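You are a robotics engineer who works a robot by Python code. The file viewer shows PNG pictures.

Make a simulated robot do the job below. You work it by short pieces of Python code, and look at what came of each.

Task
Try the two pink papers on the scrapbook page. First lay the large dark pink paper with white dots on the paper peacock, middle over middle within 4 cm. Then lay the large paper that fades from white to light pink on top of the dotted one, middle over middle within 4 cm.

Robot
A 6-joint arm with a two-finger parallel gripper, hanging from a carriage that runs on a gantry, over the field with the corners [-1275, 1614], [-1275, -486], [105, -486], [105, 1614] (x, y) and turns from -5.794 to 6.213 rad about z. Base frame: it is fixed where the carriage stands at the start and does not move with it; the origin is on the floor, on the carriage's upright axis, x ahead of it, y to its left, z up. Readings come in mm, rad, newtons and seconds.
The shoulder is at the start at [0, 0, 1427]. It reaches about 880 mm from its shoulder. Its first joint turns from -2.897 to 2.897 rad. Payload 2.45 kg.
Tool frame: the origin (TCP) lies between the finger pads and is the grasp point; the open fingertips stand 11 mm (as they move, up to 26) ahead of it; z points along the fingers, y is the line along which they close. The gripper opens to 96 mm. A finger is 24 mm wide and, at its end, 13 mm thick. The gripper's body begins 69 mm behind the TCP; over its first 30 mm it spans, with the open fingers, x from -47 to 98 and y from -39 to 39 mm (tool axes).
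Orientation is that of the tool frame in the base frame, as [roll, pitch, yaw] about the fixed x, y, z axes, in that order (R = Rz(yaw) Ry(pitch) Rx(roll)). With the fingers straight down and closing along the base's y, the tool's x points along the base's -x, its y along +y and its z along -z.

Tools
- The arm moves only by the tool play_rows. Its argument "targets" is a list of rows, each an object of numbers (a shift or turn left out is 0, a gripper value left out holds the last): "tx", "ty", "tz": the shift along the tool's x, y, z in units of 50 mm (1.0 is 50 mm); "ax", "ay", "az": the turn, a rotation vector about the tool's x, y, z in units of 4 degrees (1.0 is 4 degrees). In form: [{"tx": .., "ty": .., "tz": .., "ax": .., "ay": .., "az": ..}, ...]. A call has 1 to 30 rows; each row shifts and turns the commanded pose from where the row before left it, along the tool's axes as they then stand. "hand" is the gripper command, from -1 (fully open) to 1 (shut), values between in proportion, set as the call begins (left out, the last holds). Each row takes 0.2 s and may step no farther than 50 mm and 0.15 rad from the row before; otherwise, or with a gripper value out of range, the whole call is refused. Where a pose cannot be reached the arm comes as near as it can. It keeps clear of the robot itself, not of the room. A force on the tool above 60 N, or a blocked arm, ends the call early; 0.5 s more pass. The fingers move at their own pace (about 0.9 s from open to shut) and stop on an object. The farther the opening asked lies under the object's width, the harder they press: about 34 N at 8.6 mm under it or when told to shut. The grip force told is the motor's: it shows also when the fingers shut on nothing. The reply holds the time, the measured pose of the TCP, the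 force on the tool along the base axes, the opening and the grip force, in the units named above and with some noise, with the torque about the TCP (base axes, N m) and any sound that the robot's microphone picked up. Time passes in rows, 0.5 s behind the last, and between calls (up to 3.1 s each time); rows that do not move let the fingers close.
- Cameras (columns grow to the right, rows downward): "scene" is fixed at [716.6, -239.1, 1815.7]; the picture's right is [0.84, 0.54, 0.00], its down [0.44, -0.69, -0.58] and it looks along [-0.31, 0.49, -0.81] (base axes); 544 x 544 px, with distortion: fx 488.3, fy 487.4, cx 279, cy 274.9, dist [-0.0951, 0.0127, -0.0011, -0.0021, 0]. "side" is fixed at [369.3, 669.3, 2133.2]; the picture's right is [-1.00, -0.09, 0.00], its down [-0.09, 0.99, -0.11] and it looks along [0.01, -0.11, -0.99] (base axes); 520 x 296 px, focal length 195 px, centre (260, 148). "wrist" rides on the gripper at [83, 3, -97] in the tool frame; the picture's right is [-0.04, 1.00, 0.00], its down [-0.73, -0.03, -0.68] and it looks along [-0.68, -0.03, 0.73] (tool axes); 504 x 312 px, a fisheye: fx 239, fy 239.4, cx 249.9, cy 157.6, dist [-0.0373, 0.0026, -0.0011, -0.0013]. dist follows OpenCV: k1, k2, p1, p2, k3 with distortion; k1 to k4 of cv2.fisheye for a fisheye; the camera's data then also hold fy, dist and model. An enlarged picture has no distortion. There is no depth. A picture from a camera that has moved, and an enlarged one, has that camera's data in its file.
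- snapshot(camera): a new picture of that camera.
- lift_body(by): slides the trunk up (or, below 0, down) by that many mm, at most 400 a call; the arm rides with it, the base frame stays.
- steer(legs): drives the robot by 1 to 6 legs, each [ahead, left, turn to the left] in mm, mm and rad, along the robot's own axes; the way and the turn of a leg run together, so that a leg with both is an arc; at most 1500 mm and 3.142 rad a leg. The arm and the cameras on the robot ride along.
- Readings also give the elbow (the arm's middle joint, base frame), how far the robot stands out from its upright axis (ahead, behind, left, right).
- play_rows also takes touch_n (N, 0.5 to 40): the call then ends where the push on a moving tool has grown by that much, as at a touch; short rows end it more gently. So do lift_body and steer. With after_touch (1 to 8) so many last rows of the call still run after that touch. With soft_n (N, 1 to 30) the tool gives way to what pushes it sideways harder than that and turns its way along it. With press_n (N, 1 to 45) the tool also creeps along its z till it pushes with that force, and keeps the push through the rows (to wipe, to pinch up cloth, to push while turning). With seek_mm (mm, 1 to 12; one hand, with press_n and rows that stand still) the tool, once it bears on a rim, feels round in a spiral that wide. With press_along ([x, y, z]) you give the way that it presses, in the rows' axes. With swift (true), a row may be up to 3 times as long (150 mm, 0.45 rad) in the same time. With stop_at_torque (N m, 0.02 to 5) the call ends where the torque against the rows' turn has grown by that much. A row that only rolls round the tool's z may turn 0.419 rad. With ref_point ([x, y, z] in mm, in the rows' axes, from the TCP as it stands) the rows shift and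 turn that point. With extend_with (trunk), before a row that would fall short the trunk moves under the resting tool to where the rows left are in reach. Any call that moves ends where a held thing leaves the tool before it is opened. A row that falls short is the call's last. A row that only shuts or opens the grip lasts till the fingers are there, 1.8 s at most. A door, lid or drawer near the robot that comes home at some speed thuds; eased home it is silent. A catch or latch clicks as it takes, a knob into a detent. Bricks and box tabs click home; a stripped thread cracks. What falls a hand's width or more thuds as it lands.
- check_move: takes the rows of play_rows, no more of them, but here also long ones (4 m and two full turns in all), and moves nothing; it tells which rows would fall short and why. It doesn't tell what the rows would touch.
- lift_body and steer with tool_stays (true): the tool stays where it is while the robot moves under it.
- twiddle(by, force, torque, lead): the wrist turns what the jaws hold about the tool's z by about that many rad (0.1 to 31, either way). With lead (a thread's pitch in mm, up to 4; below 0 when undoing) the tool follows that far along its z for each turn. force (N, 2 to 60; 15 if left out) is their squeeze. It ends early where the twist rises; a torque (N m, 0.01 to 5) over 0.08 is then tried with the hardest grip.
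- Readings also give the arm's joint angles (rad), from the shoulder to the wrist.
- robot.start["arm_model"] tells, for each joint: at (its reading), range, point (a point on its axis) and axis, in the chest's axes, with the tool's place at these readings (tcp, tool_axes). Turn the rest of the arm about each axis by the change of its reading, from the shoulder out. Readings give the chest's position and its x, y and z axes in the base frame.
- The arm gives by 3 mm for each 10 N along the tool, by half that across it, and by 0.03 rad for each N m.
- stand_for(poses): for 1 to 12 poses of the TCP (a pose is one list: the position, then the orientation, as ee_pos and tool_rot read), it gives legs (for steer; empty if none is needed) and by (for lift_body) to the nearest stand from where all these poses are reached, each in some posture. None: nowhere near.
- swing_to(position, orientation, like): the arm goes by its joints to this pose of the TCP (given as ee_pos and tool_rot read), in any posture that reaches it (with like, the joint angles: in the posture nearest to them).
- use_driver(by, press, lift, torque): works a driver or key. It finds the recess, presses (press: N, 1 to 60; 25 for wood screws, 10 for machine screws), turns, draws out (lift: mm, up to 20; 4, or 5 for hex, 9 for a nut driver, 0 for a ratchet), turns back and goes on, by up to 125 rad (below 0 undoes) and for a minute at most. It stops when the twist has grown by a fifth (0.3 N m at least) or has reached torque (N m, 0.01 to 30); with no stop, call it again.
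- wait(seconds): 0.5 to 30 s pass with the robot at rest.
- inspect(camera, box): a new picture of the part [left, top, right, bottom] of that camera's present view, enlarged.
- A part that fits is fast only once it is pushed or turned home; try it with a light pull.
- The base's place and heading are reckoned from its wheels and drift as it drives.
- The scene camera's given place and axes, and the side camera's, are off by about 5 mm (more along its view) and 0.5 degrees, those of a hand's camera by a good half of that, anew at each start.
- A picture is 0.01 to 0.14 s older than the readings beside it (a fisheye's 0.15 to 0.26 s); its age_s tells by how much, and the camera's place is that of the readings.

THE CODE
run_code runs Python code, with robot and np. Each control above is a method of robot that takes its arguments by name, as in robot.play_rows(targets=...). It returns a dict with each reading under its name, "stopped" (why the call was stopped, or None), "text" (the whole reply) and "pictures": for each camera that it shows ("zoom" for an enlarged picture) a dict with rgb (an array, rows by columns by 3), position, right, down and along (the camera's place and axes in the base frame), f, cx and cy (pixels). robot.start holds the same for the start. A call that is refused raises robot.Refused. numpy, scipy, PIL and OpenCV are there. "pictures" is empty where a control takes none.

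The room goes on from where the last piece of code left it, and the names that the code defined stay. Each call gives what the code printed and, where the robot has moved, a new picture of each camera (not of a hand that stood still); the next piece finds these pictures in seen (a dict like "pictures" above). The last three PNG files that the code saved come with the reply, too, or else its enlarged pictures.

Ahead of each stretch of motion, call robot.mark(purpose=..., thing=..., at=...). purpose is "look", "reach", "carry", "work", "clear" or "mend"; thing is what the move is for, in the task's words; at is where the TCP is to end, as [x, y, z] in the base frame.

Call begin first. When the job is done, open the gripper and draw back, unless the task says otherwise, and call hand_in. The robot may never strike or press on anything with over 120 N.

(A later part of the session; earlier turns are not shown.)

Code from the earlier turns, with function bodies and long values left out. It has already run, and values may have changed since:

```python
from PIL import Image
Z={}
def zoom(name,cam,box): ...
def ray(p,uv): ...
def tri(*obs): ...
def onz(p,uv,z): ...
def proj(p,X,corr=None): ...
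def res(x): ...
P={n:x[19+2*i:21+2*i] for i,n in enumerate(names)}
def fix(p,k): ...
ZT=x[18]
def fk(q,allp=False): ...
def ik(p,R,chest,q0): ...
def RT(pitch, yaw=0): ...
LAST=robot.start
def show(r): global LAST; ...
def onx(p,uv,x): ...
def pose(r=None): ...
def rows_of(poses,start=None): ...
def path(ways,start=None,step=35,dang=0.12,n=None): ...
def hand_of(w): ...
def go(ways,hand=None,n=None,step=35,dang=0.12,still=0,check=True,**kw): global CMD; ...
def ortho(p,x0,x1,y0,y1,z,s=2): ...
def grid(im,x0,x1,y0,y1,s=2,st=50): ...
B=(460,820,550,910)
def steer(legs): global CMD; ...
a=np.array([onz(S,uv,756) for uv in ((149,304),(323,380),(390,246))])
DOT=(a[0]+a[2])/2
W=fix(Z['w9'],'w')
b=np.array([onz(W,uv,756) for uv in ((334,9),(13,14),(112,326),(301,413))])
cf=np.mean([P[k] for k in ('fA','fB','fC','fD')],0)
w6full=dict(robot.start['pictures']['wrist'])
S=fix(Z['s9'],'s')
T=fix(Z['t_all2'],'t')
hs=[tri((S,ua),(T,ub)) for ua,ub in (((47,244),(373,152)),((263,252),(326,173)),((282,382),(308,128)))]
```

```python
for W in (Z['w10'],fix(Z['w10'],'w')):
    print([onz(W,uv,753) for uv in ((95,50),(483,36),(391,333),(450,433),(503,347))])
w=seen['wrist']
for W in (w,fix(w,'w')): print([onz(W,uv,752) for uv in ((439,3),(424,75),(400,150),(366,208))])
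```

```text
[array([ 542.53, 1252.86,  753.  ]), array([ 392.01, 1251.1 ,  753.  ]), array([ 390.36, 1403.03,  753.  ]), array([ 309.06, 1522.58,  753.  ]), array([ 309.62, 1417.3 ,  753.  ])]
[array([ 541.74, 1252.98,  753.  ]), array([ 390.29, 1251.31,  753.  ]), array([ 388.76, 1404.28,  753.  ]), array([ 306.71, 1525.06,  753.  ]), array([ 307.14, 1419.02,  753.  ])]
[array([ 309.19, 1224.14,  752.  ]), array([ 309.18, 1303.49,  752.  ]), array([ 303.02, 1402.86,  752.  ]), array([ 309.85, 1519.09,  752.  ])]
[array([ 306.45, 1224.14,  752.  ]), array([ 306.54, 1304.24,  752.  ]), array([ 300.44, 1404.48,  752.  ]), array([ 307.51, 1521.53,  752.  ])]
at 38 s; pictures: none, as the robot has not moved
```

```python
CMD=pose()
y=1331
go([([483,y,785],RT(90,0.6))],n=3)
r=go([([483,y,768],RT(90,0.6))],n=7,touch_n=3)
assert r['stopped']
robot.mark(purpose='work',thing='large paper that fades from white to light pink',at=[358,y,774])
p0,R0=pose()
pl=[(p0,R0)]*2+path([([p0[0]-124.5,p0[1],p0[2]],RT(90,0))],start=(p0,R0),n=12)
show(robot.play_rows(targets=rows_of(pl,start=(p0,R0)),press_n=5))
zoom('s11','scene',[385,50,495,160])
```

```text
{'stopped': None, 'time': 38.7, 'ee_pos': [482.3, 1327.7, 784.1], 'tool_rot': [3.136, 0.001, -1.556], 'contact_force': [0.8, 0.3, -0.7], 'ft_torque': [0.01, -0.03, 0.0], 'width': 55.7, 'grasp_force': 0.0, 'joint angles': [-0.658, 0.784, 0.0, 0.918, 0.005, -1.705, -0.92], 'robot x, y, heading': [25.1, 966.1, 0.006], 'chest position': [26.0, 969.8, 1228.5]}
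{'stopped': "stopped in row 6: the force on the tool changed by as much as was asked; the commanded pose now lies on the row's line, as far along as the tool got", 'time': 40.4, 'ee_pos': [482.4, 1329.2, 775.7], 'tool_rot': [3.138, 0.001, -1.556], 'contact_force': [-0.5, -0.1, 0.5], 'ft_torque': [-0.01, -0.08, 0.04], 'width': 55.7, 'grasp_force': 0.2, 'joint angles': [-0.66, 0.784, 0.0, 0.885, 0.003, -1.672, -0.918], 'robot x, y, heading': [25.1, 966.1, 0.006], 'chest position': [26.0, 969.8, 1228.5]}
time: 40.4
ee_pos: [482.4, 1329.2, 775.7]
tool_rot: [3.138, 0.001, -1.556]
contact_force: [-0.5, -0.1, 0.5]
ft_torque: [-0.01, -0.08, 0.04]
width: 55.7
grasp_force: 0.2
joint angles: [-0.66, 0.784, 0.0, 0.885, 0.003, -1.672, -0.918]
elbow: [239.0, 1139.5, 1001.4]
joints allow a turn about the tool's z of: [3.84, -2.094]
trunk travel left (down, up): [-261.0, 341.0]
robot x, y, heading: [25.1, 966.1, 0.006]
stands out: [513.0, 97.0, 409.0, 97.0]
chest position: [26.0, 969.8, 1228.5]
chest axes: [[1.0, 0.0061, 0.0], [-0.0061, 1.0, 0.0], [0.0, 0.0, 1.0]]
stopped in row 6: the force on the tool changed by as much as was asked; the commanded pose now lies on the row's line, as far along as the tool got
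{'stopped': None, 'time': 43.6, 'ee_pos': [359.0, 1331.6, 772.9], 'tool_rot': [-3.133, -0.004, -1.576], 'contact_force': [1.6, -1.4, 6.4], 'ft_torque': [0.02, 0.0, 0.0], 'width': 55.9, 'grasp_force': 1.4, 'joint angles': [-0.824, 0.469, 0.0, 1.443, -0.009, -1.908, -0.738], 'robot x, y, heading': [25.1, 966.1, 0.006], 'chest position': [26.5, 970.0, 1228.5]}
s11 (544, 544, 3) {'position': array([ 716.6, -239.1, 1815.7]), 'right': array([0.84, 0.54, 0.  ]), 'down': array([ 0.44, -0.69, -0.58]), 'along': array([-0.31,  0.49, -0.81]), 'f': 2241.8, 'cx': -492.2, 'cy': 1077.3, 'age_s': 0.042}
at 44 s; pictures: scene, wrist, side, s11.png
```

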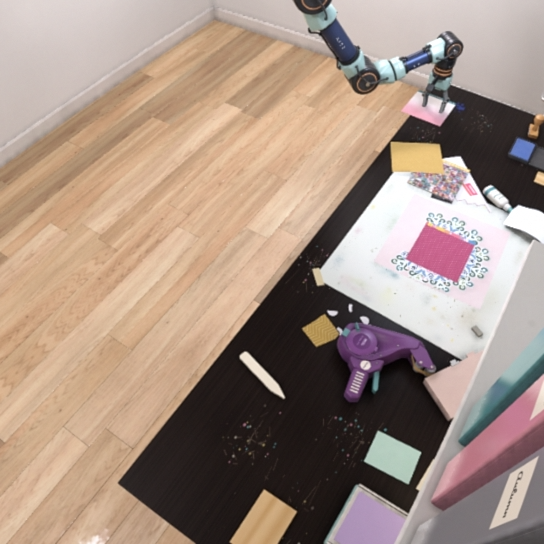

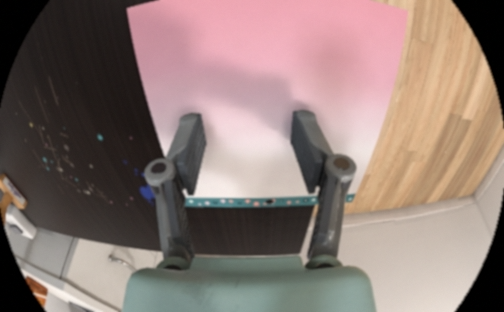

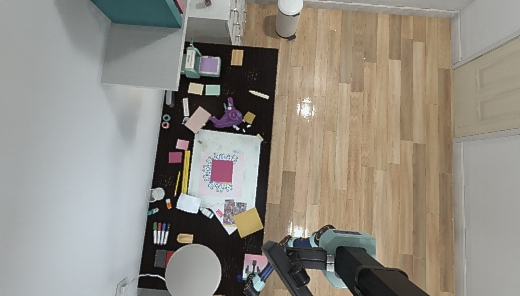

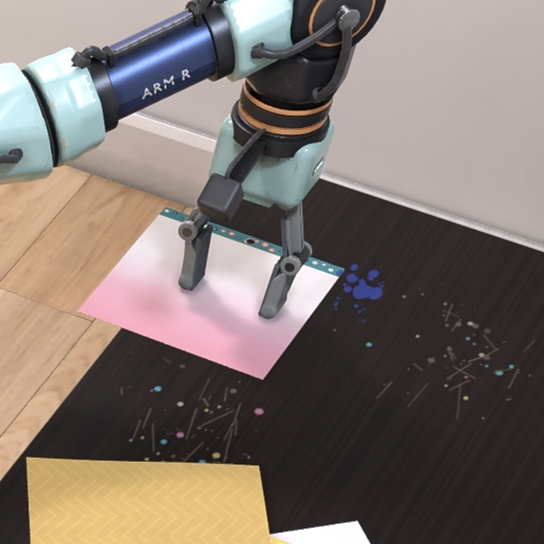

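```python
S=fix(Z['s11'],'s')
for uv in ((78,311),(164,208),(345,269),(263,380),(122,327)): print(onz(S,uv,ZT))
w=seen['wrist']
for uv in ((127,8),(408,11),(353,202),(316,207)): print(onz(fix(w,'w'),uv,ZT),onz(w,uv,ZT))
ov=onz(S,(122,327),ZT)[0]-onz(S,(78,311),ZT)[0];print(ov);assert 35<ov<48
y=1331
robot.mark(purpose='reach',thing='large paper that fades from white to light pink',at=[268,y,753])
p0,R0=pose();p0[2]-=1.5
CMD=(p0,R0)
go([([354,y,793],RT(87)),([315,y,816],RT(67)),([256,y,806],RT(40)),([226,y,772],RT(13)),([228,y,754],RT(0))])
zoom('w11','wrist',[150,20,350,220])
zoom('s12','scene',[365,50,475,160])
```

```text
[ 271.69 1248.99  752.61]
[ 273.12 1411.56  752.61]
[ 425.58 1411.95  752.61]
[ 423.86 1246.12  752.61]
[ 308.48 1248.76  752.61]
[ 419.57 1251.15  752.61] [ 419.92 1251.01  752.61]
[ 269.38 1253.54  752.61] [ 271.12 1253.29  752.61]
[ 270.2  1417.    752.61] [ 271.76 1415.08  752.61]
[ 305.31 1420.25  752.61] [ 306.45 1418.54  752.61]
36.7969331174686
{'stopped': None, 'time': 47.0, 'ee_pos': [225.5, 1328.8, 755.2], 'tool_rot': [-1.574, 0.004, -1.572], 'contact_force': [-0.2, 0.5, 0.5], 'ft_torque': [0.01, 0.0, -0.01], 'width': 55.6, 'grasp_force': 0.2, 'joint angles': [-1.621, 0.129, 0.0, 1.141, -1.55, -1.625, 0.307], 'robot x, y, heading': [25.1, 966.1, 0.006], 'chest position': [25.9, 969.9, 1228.5]}
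w11 (504, 504, 3) {'position': array([ 129.5, 1246.1,  752.5]), 'right': array([-0.  ,  0.05, -1.  ]), 'down': array([-0.68,  0.73,  0.04]), 'along': array([0.73, 0.68, 0.03]), 'f': 483.4, 'cx': 251.6, 'cy': 355.5, 'age_s': 0.186}
s12 (544, 544, 3) {'position': array([ 716.6, -239.1, 1815.7]), 'right': array([0.84, 0.54, 0.  ]), 'down': array([ 0.44, -0.69, -0.58]), 'along': array([-0.31,  0.49, -0.81]), 'f': 2256.9, 'cx': -400.1, 'cy': 1080.2, 'age_s': 0.042}
at 47 s; pictures: scene, wrist, side, w11.png, s12.png
```

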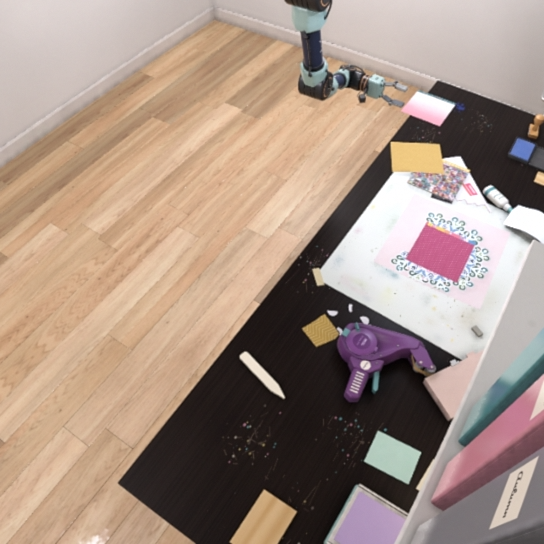

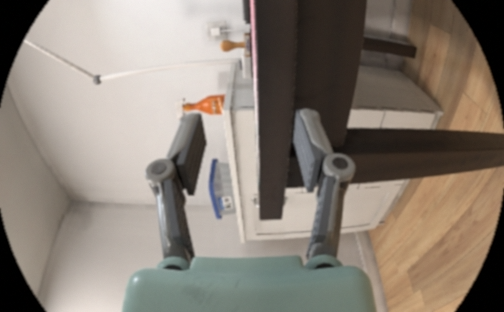

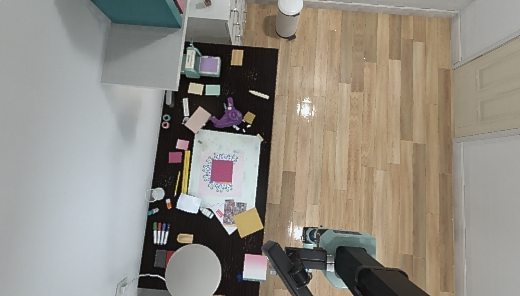

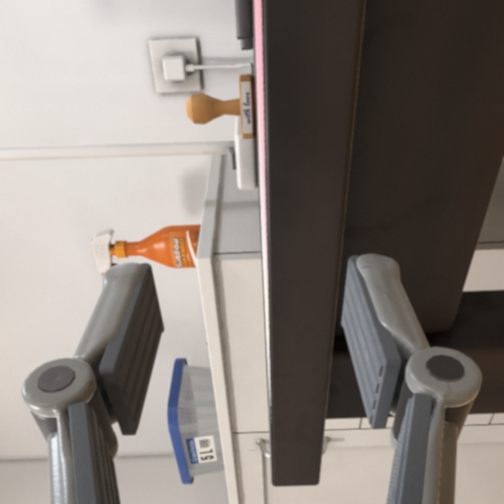

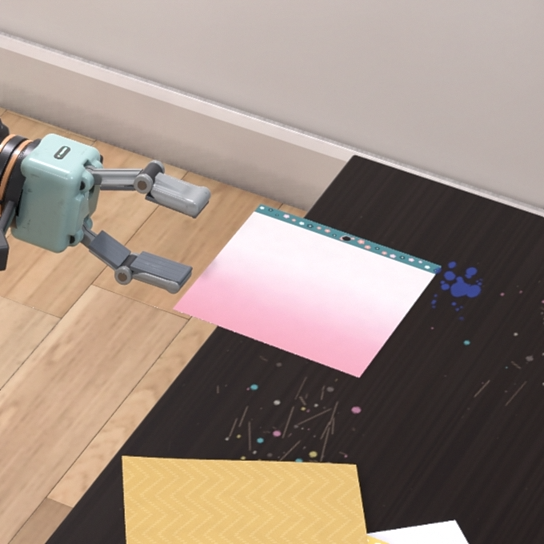

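```python
print(onx(fix(Z['w11'],'w'),(268,300),271))
go([([272,1333,752],RT(0))],hand=hand_of(24),n=4)
p=pose()[0]
assert abs(p[2]-753)<2.5 and p[0]<276,p
go([],hand=1,check=False)
zoom('w12','wrist',[170,40,330,200])
zoom('s13','scene',[365,50,475,160])
```

```text
[ 271.   1350.32  751.21]
{'stopped': None, 'time': 48.4, 'ee_pos': [271.3, 1330.8, 753.7], 'tool_rot': [-1.574, 0.004, -1.572], 'contact_force': [0.4, 0.6, -0.1], 'ft_torque': [-0.01, 0.01, -0.01], 'width': 23.6, 'grasp_force': 0.1, 'joint angles': [-1.497, 0.138, 0.0, 1.122, -1.588, -1.506, 0.316], 'robot x, y, heading': [25.1, 966.1, 0.006], 'chest position': [26.0, 969.7, 1228.5]}
{'stopped': None, 'time': 49.0, 'ee_pos': [271.3, 1330.8, 753.6], 'tool_rot': [-1.574, 0.004, -1.572], 'contact_force': [-0.4, -0.4, 0.6], 'ft_torque': [0.01, 0.02, 0.01], 'width': 1.7, 'grasp_force': 28.0, 'joint angles': [-1.497, 0.138, 0.0, 1.122, -1.588, -1.506, 0.316], 'robot x, y, heading': [25.1, 966.1, 0.006], 'chest position': [26.0, 969.8, 1228.5]}
w12 (504, 504, 3) {'position': array([ 174.1, 1247.6,  749.5]), 'right': array([-0.  ,  0.04, -1.  ]), 'down': array([-0.68,  0.73,  0.04]), 'along': array([0.73, 0.68, 0.03]), 'f': 650.7, 'cx': 251.4, 'cy': 375.8, 'age_s': 0.187}
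s13 (544, 544, 3) {'position': array([ 716.6, -239.1, 1815.7]), 'right': array([0.84, 0.54, 0.  ]), 'down': array([ 0.44, -0.69, -0.58]), 'along': array([-0.31,  0.49, -0.81]), 'f': 2256.9, 'cx': -400.1, 'cy': 1080.2, 'age_s': 0.042}
at 49 s; pictures: scene, wrist, side, w12.png, s13.png
```

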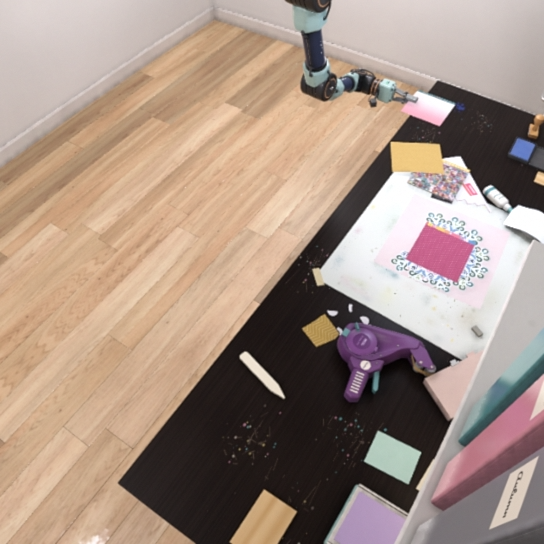

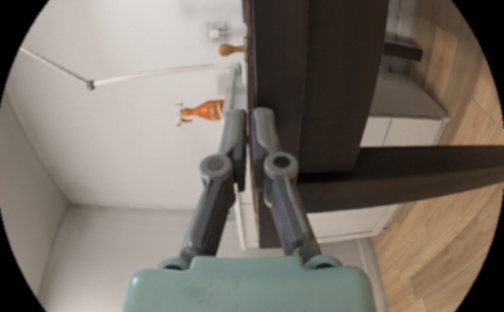

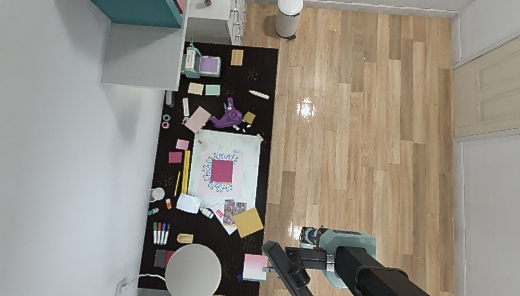

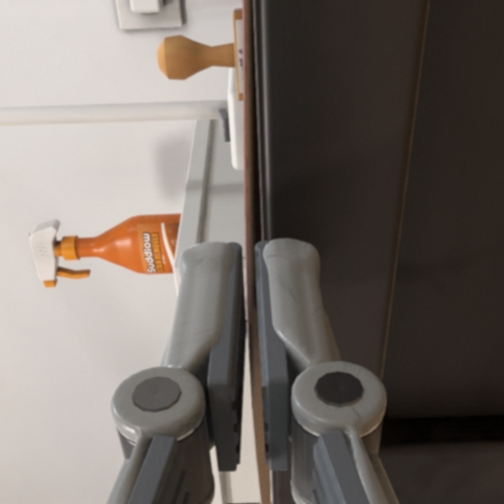

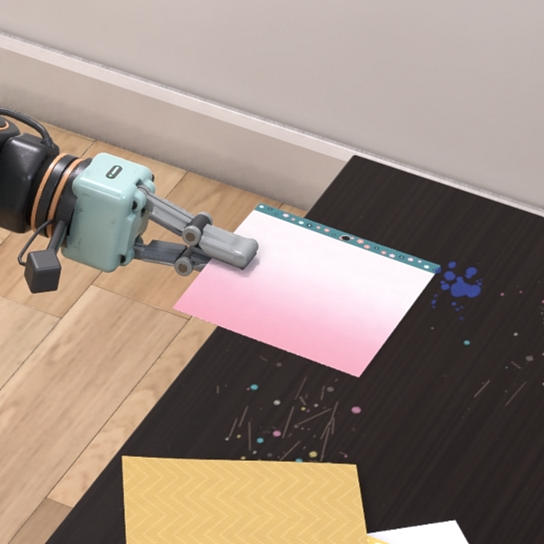

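```python
robot.mark(purpose='carry',thing='large paper that fades from white to light pink',at=[581,712,802])
go([([273,1333,780],RT(0)),([291,1333,834],RT(0))],n=4)
zoom('w13','wrist',[200,0,420,220])
zoom('s14','scene',[365,40,475,150])
```

```text
{'stopped': None, 'time': 50.2, 'ee_pos': [291.4, 1328.8, 836.3], 'tool_rot': [-1.574, 0.004, -1.573], 'contact_force': [0.0, -0.5, -0.2], 'ft_torque': [-0.02, -0.02, -0.02], 'width': 1.7, 'grasp_force': 33.8, 'joint angles': [-1.443, 0.066, 0.0, 1.492, -1.569, -1.45, 0.016], 'robot x, y, heading': [25.1, 966.1, 0.006], 'chest position': [25.9, 969.7, 1228.5]}
w13 (504, 504, 3) {'position': array([ 194.3, 1246.7,  832.8]), 'right': array([-0.  ,  0.04, -1.  ]), 'down': array([-0.68,  0.73,  0.04]), 'along': array([0.73, 0.68, 0.03]), 'f': 355.3, 'cx': 90.9, 'cy': 383.1, 'age_s': 0.184}
s14 (544, 544, 3) {'position': array([ 716.6, -239.1, 1815.7]), 'right': array([0.84, 0.54, 0.  ]), 'down': array([ 0.44, -0.69, -0.58]), 'along': array([-0.31,  0.49, -0.81]), 'f': 2245.1, 'cx': -397.9, 'cy': 1124.5, 'age_s': 0.039}
at 50 s; pictures: scene, wrist, side, w13.png, s14.png
```

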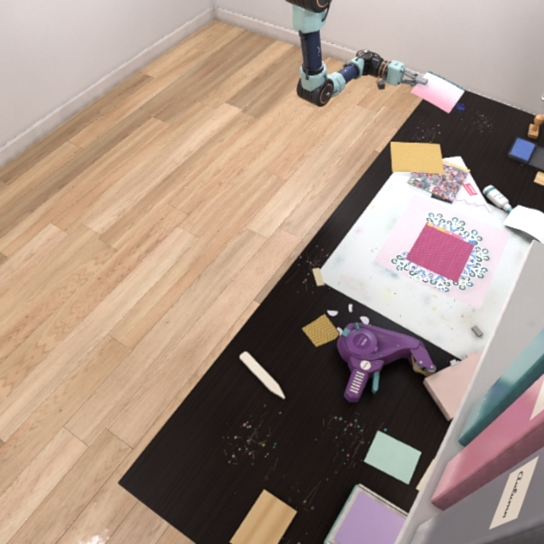

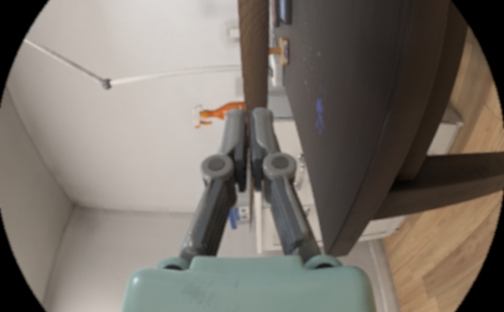

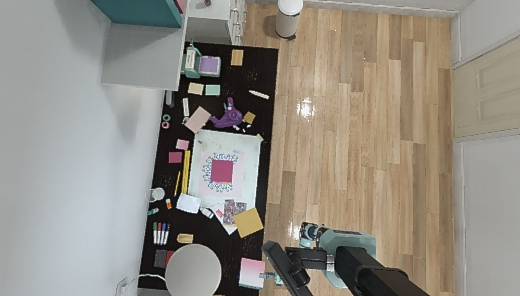

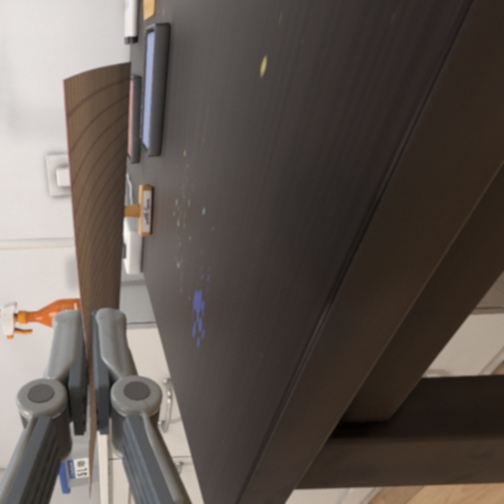

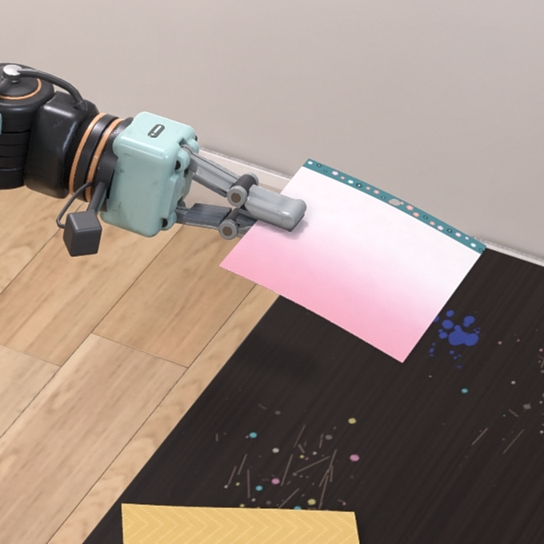

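```python
print(onx(fix(Z['w13'],'w'),(131,62),440))
steer([[0,-617,0]])
zoom('s15','scene',[290,150,520,380])
zoom('t15','side',[185,125,345,220])
zoom('w15','wrist',[200,0,420,220])
```

```text
[ 440.   1250.33  811.26]
{'stopped': None, 'time': 54.0, 'ee_pos': [294.3, 706.8, 835.0], 'tool_rot': [-1.574, 0.004, -1.57], 'contact_force': [0.0, -0.8, -0.4], 'ft_torque': [-0.01, 0.01, -0.01], 'width': 1.7, 'grasp_force': 33.8, 'joint angles': [-1.445, 0.066, 0.0, 1.491, -1.569, -1.452, 0.017], 'robot x, y, heading': [29.6, 344.1, 0.011], 'chest position': [30.3, 344.6, 1227.4]}
s15 (544, 544, 3) {'position': array([ 716.6, -239.1, 1815.7]), 'right': array([0.84, 0.54, 0.  ]), 'down': array([ 0.44, -0.69, -0.58]), 'along': array([-0.31,  0.49, -0.81]), 'f': 1115.1, 'cx': -25.3, 'cy': 294.9, 'age_s': 0.027}
t15 (296, 520, 3) {'position': array([ 369.3,  669.3, 2133.2]), 'right': array([-1.  , -0.09,  0.  ]), 'down': array([-0.09,  0.99, -0.11]), 'along': array([ 0.01, -0.11, -0.99]), 'f': 607.3, 'cx': 244.4, 'cy': 71.7, 'age_s': 0.048}
w15 (504, 504, 3) {'position': array([197.9, 621.4, 833.4]), 'right': array([-0.  ,  0.04, -1.  ]), 'down': array([-0.68,  0.73,  0.03]), 'along': array([0.73, 0.68, 0.03]), 'f': 355.3, 'cx': 90.9, 'cy': 383.1, 'age_s': 0.201}
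at 54 s; pictures: scene, wrist, side, s15.png, t15.png, w15.png
```

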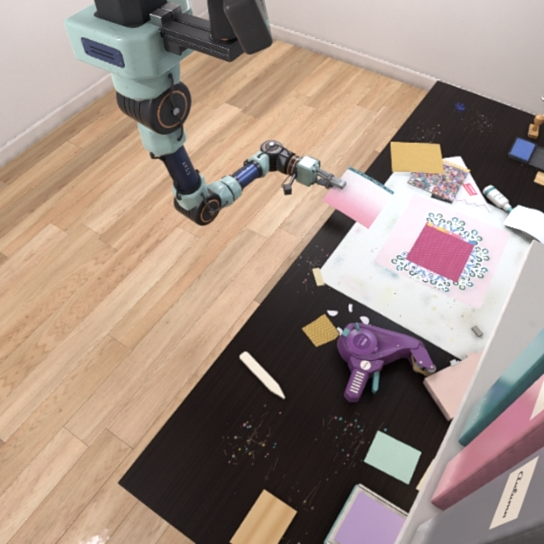

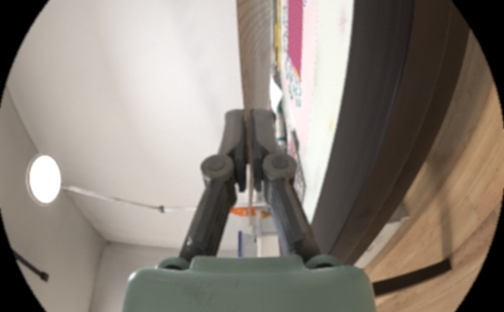

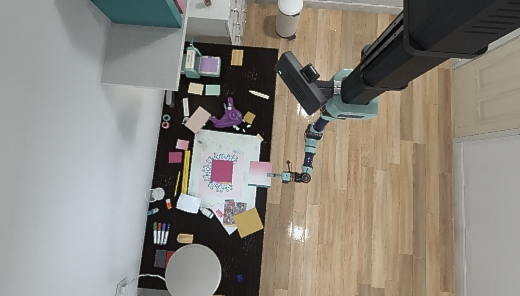

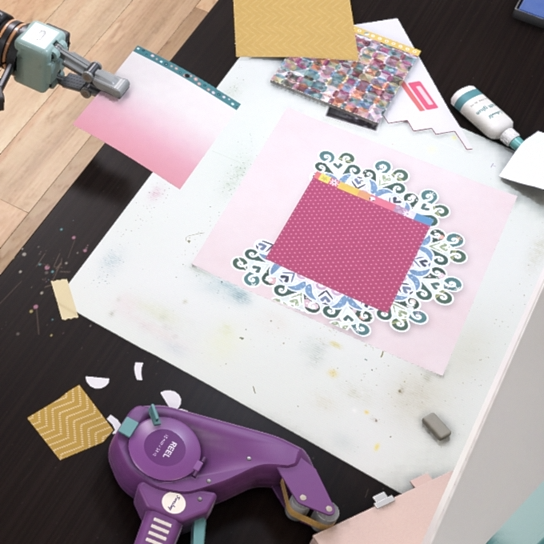

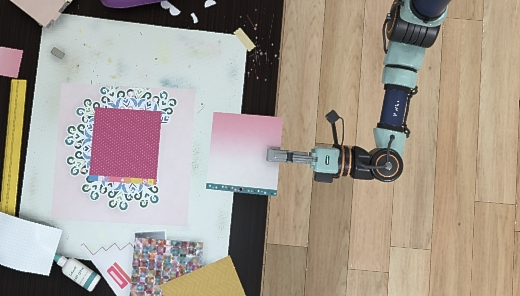

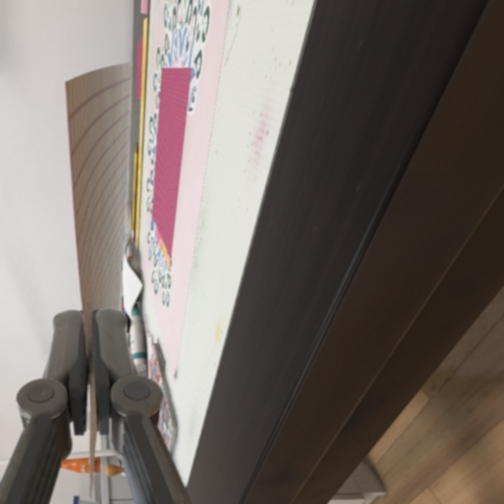

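```python
S=fix(Z['s15'],'s');T=fix(Z['t15'],'t')
c=np.array([tri((S,ua),(T,ub))[0] for ua,ub in (((73,124),(282,117)),((137,45),(277,195.5)),((240,105),(206,190)),((180,189),(213,112)))]);print(c,c.mean(0))
d=np.array([tri((S,ua),(T,ub))[0] for ua,ub in (((265,259),(161,111)),((316,171),(157,184)),((434,218),(89,180.5)),((388,312),(94,107.5)))]);print(d,d.mean(0))
yy=CMD[0][1]+(d.mean(0)[1]-c.mean(0)[1])-75*np.sin(np.radians(1.5))-1;print(CMD[0],yy)
go([([450,yy-1,846],RT(6,1)),([568,yy,836],RT(12,1.5)),([579,yy,814],RT(13,1.5)),([578,yy,800],RT(13,1.5))],n=13)
zoom('s16','scene',[360,170,520,330])
zoom('t16','side',[180,130,300,220])
zoom('w16','wrist',[200,0,420,220])
```

```text
[[294.62 623.24 840.17]
 [293.21 787.74 841.43]
 [442.93 791.24 811.89]
 [442.94 623.93 812.53]] [368.42 706.54 826.51]
[[563.29 629.36 755.11]
 [557.66 792.78 756.04]
 [709.76 797.71 757.11]
 [714.94 634.21 756.33]] [636.41 713.52 756.15]
[293.9 711.  832.7] 715.0151418193606
{'stopped': None, 'time': 57.3, 'ee_pos': [577.5, 709.2, 801.1], 'tool_rot': [-1.795, 0.007, -1.543], 'contact_force': [-0.1, 0.2, -0.3], 'ft_torque': [-0.04, -0.01, 0.0], 'width': 1.7, 'grasp_force': 34.3, 'joint angles': [-0.817, 0.466, 0.0, 0.974, -1.386, -0.789, -0.031], 'robot x, y, heading': [29.6, 343.7, 0.011], 'chest position': [30.4, 344.3, 1227.4]}
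s16 (544, 544, 3) {'position': array([ 716.6, -239.1, 1815.7]), 'right': array([0.84, 0.54, 0.  ]), 'down': array([ 0.44, -0.69, -0.58]), 'along': array([-0.31,  0.49, -0.81]), 'f': 1586.9, 'cx': -264.4, 'cy': 355.2, 'age_s': 0.041}
t16 (296, 520, 3) {'position': array([ 369.3,  669.3, 2133.2]), 'right': array([-1.  , -0.09,  0.  ]), 'down': array([-0.09,  0.99, -0.11]), 'along': array([ 0.01, -0.11, -0.99]), 'f': 641.1, 'cx': 325.8, 'cy': 59.2, 'age_s': 0.045}
w16 (504, 504, 3) {'position': array([485. , 623.2, 820.2]), 'right': array([-0.22,  0.04, -0.97]), 'down': array([-0.68,  0.71,  0.18]), 'along': array([ 0.7 ,  0.7 , -0.13]), 'f': 355.3, 'cx': 90.9, 'cy': 383.1, 'age_s': 0.185}
at 57 s; pictures: scene, wrist, side, s16.png, t16.png, w16.png
```

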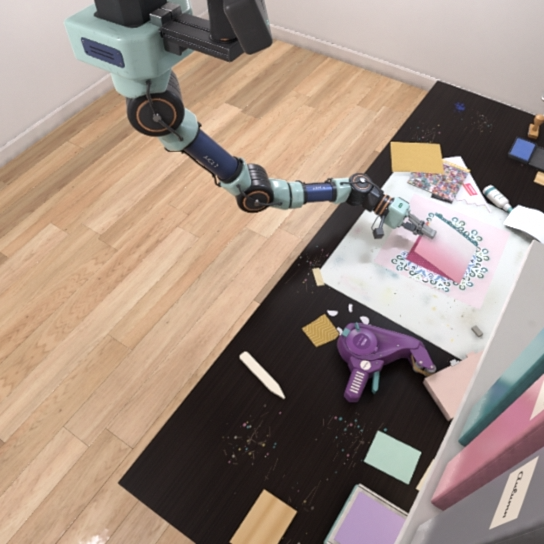

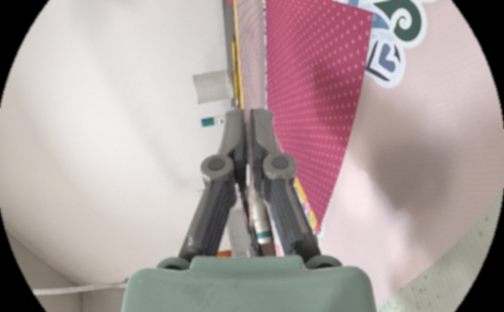

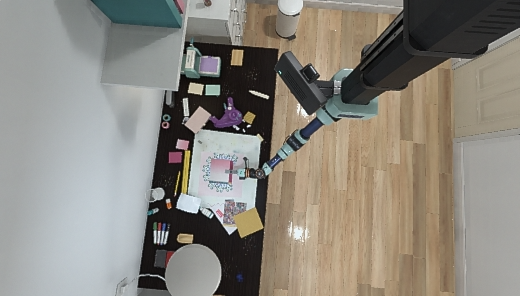

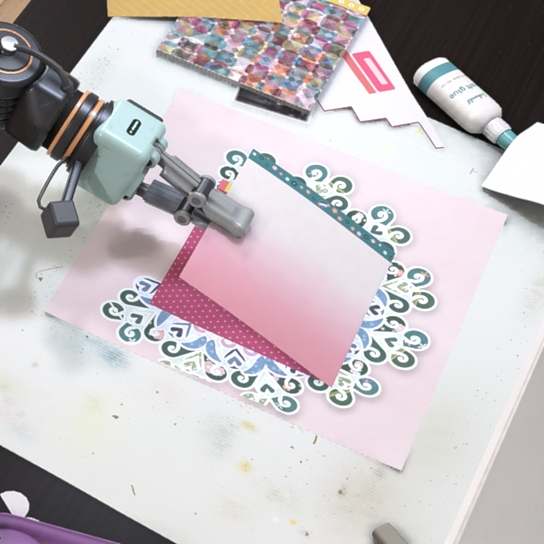

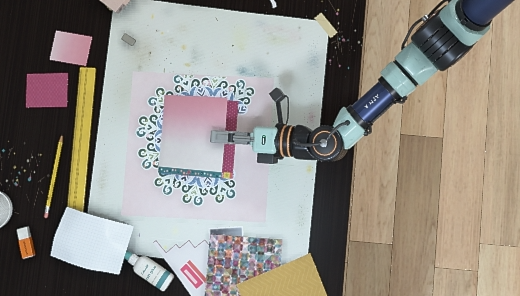

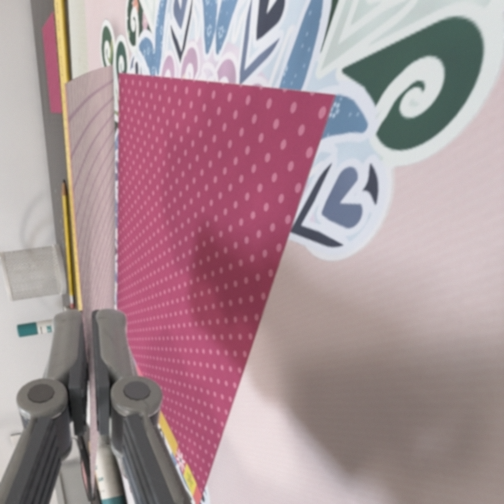

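```python
robot.mark(purpose='clear',thing='large paper that fades from white to light pink',at=[440,708,900])
go([],hand=hand_of(32),check=False)
go([([590,yy+2,801],RT(47,1.5)),([565,yy+1.5,801],RT(52,1.5)),([546,yy+1,806],RT(55,1.5))],step=9,dang=0.11)
zoom('s17','scene',[360,170,520,330])
zoom('w17','wrist',[140,0,360,220])
```

```text
{'stopped': None, 'time': 58.1, 'ee_pos': [577.5, 709.1, 801.0], 'tool_rot': [-1.796, 0.002, -1.543], 'contact_force': [-0.1, -0.1, 0.0], 'ft_torque': [0.03, 0.0, 0.01], 'width': 31.6, 'grasp_force': 0.0, 'joint angles': [-0.817, 0.466, 0.0, 0.974, -1.384, -0.789, -0.035], 'robot x, y, heading': [29.6, 343.7, 0.011], 'chest position': [30.3, 344.3, 1227.4]}
{'stopped': None, 'time': 60.8, 'ee_pos': [545.7, 713.1, 807.5], 'tool_rot': [-2.532, 0.005, -1.54], 'contact_force': [0.9, 0.0, 0.9], 'ft_torque': [0.03, -0.03, 0.0], 'width': 31.6, 'grasp_force': 0.1, 'joint angles': [-0.742, 0.592, 0.0, 1.211, -0.4, -1.337, -0.846], 'robot x, y, heading': [29.6, 343.7, 0.011], 'chest position': [30.4, 344.3, 1227.4]}
s17 (544, 544, 3) {'position': array([ 716.6, -239.1, 1815.7]), 'right': array([0.84, 0.54, 0.  ]), 'down': array([ 0.44, -0.69, -0.58]), 'along': array([-0.31,  0.49, -0.81]), 'f': 1586.9, 'cx': -264.4, 'cy': 355.2, 'age_s': 0.021}
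w17 (504, 504, 3) {'position': array([491.3, 626.7, 885.2]), 'right': array([-0.82,  0.02, -0.57]), 'down': array([-0.39,  0.72,  0.57]), 'along': array([ 0.42,  0.69, -0.58]), 'f': 407.4, 'cx': 251.5, 'cy': 372.5, 'age_s': 0.199}
at 61 s; pictures: scene, wrist, side, s17.png, w17.png
```

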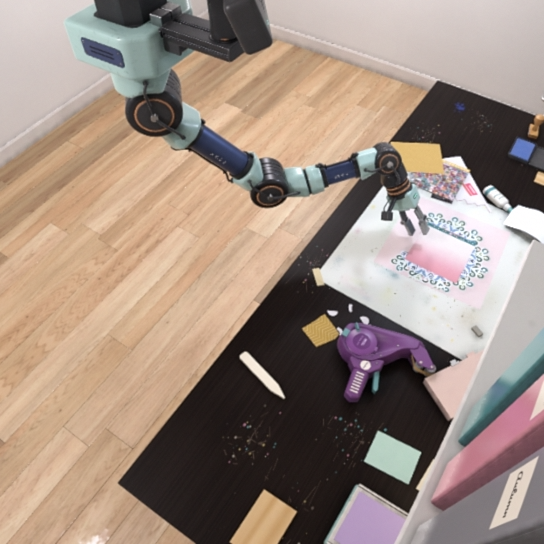

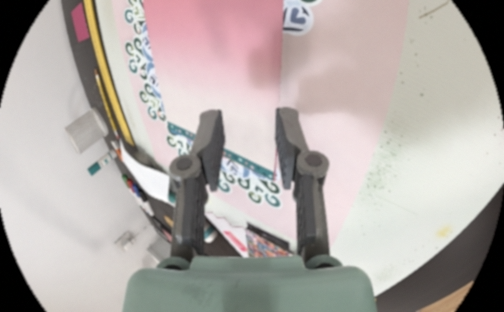

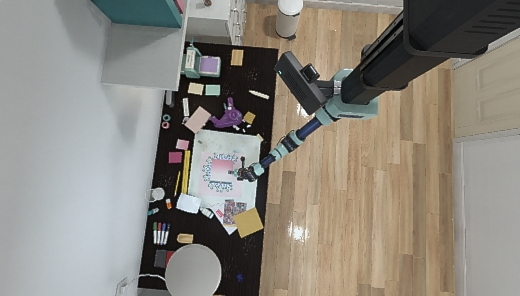

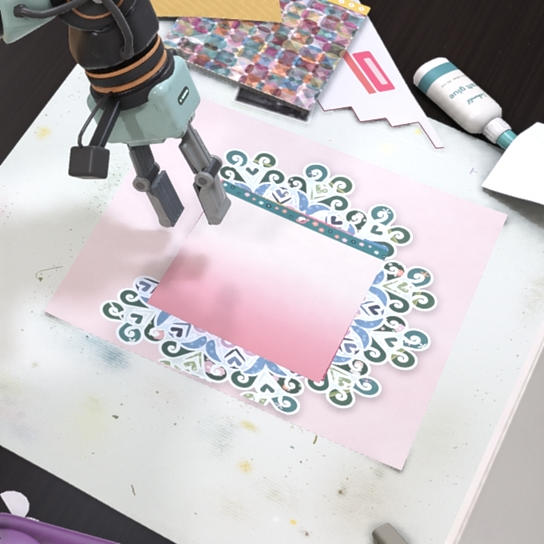

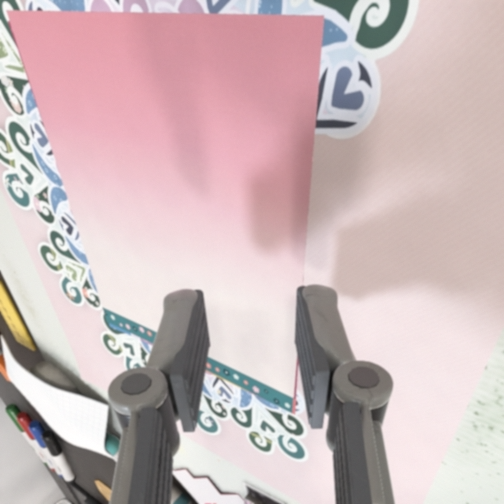

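```python
go([([520,yy,840],RT(55,1.5)),([440,yy-4,900],RT(55,1.5))],hand=-1,n=5)
zoom('s18','scene',[360,170,520,330])
S=fix(Z['s18'],'s')
a=np.array([onz(S,uv,757) for uv in ((147,304),(321,380),(390,246))]);print((a[0]+a[2])/2,DOT)
now=robot.snapshot(camera='scene')['pictures']['scene']['rgb'];st=robot.start['pictures']['scene']['rgb']
Image.fromarray(np.hstack([st,now])).save('cmp.png')
Image.fromarray(grid(ortho(S,*B,757),*B)).save('o3.png')
```

```text
{'stopped': None, 'time': 62.2, 'ee_pos': [439.0, 705.5, 900.9], 'tool_rot': [-2.532, 0.005, -1.536], 'contact_force': [0.9, 0.5, -0.1], 'ft_torque': [-0.03, -0.01, -0.02], 'width': 96.0, 'grasp_force': 0.0, 'joint angles': [-0.892, 0.464, 0.0, 1.758, -0.459, -1.773, -0.899], 'robot x, y, heading': [29.6, 343.7, 0.011], 'chest position': [30.5, 344.2, 1227.4]}
s18 (544, 544, 3) {'position': array([ 716.6, -239.1, 1815.7]), 'right': array([0.84, 0.54, 0.  ]), 'down': array([ 0.44, -0.69, -0.58]), 'along': array([-0.31,  0.49, -0.81]), 'f': 1586.9, 'cx': -264.4, 'cy': 355.2, 'age_s': 0.021}
[636.18 712.48 757.  ] [636.81 713.84 756.  ]
at 62 s; pictures: scene, wrist, side, s18.png, cmp.png, o3.png
```

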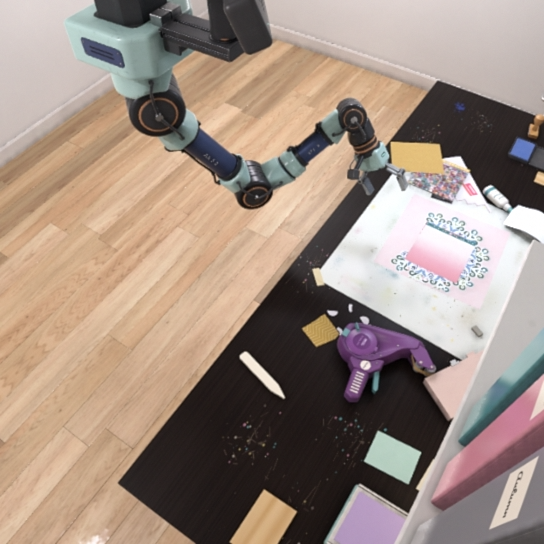

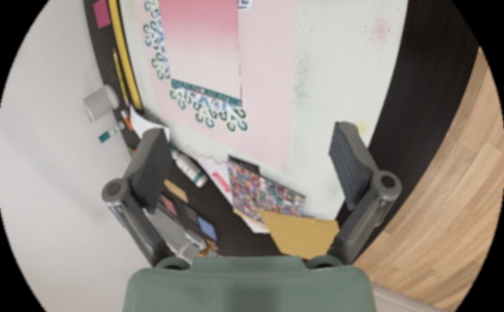

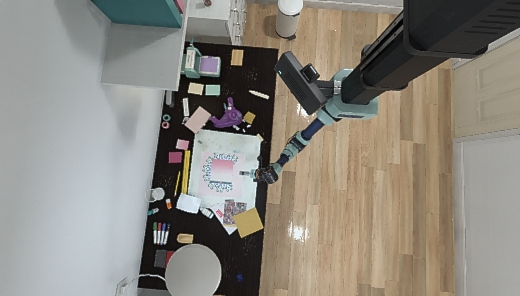

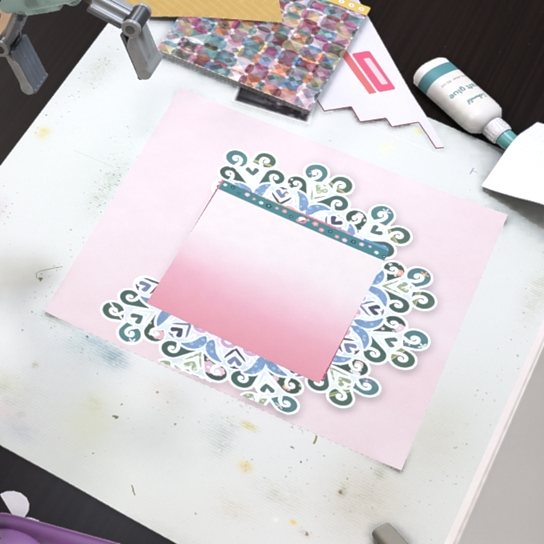

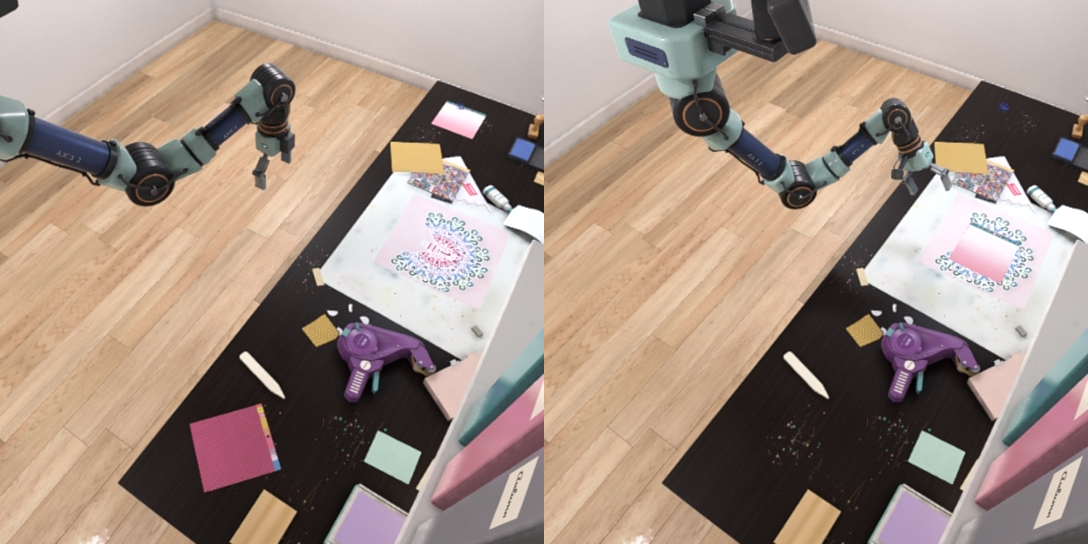

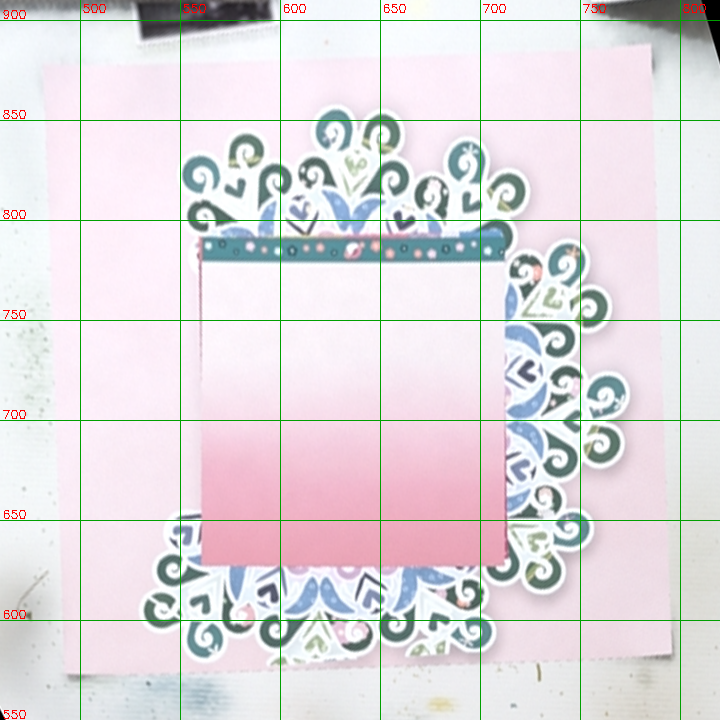

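Request:
hand_in()

```text
Handed in.
```

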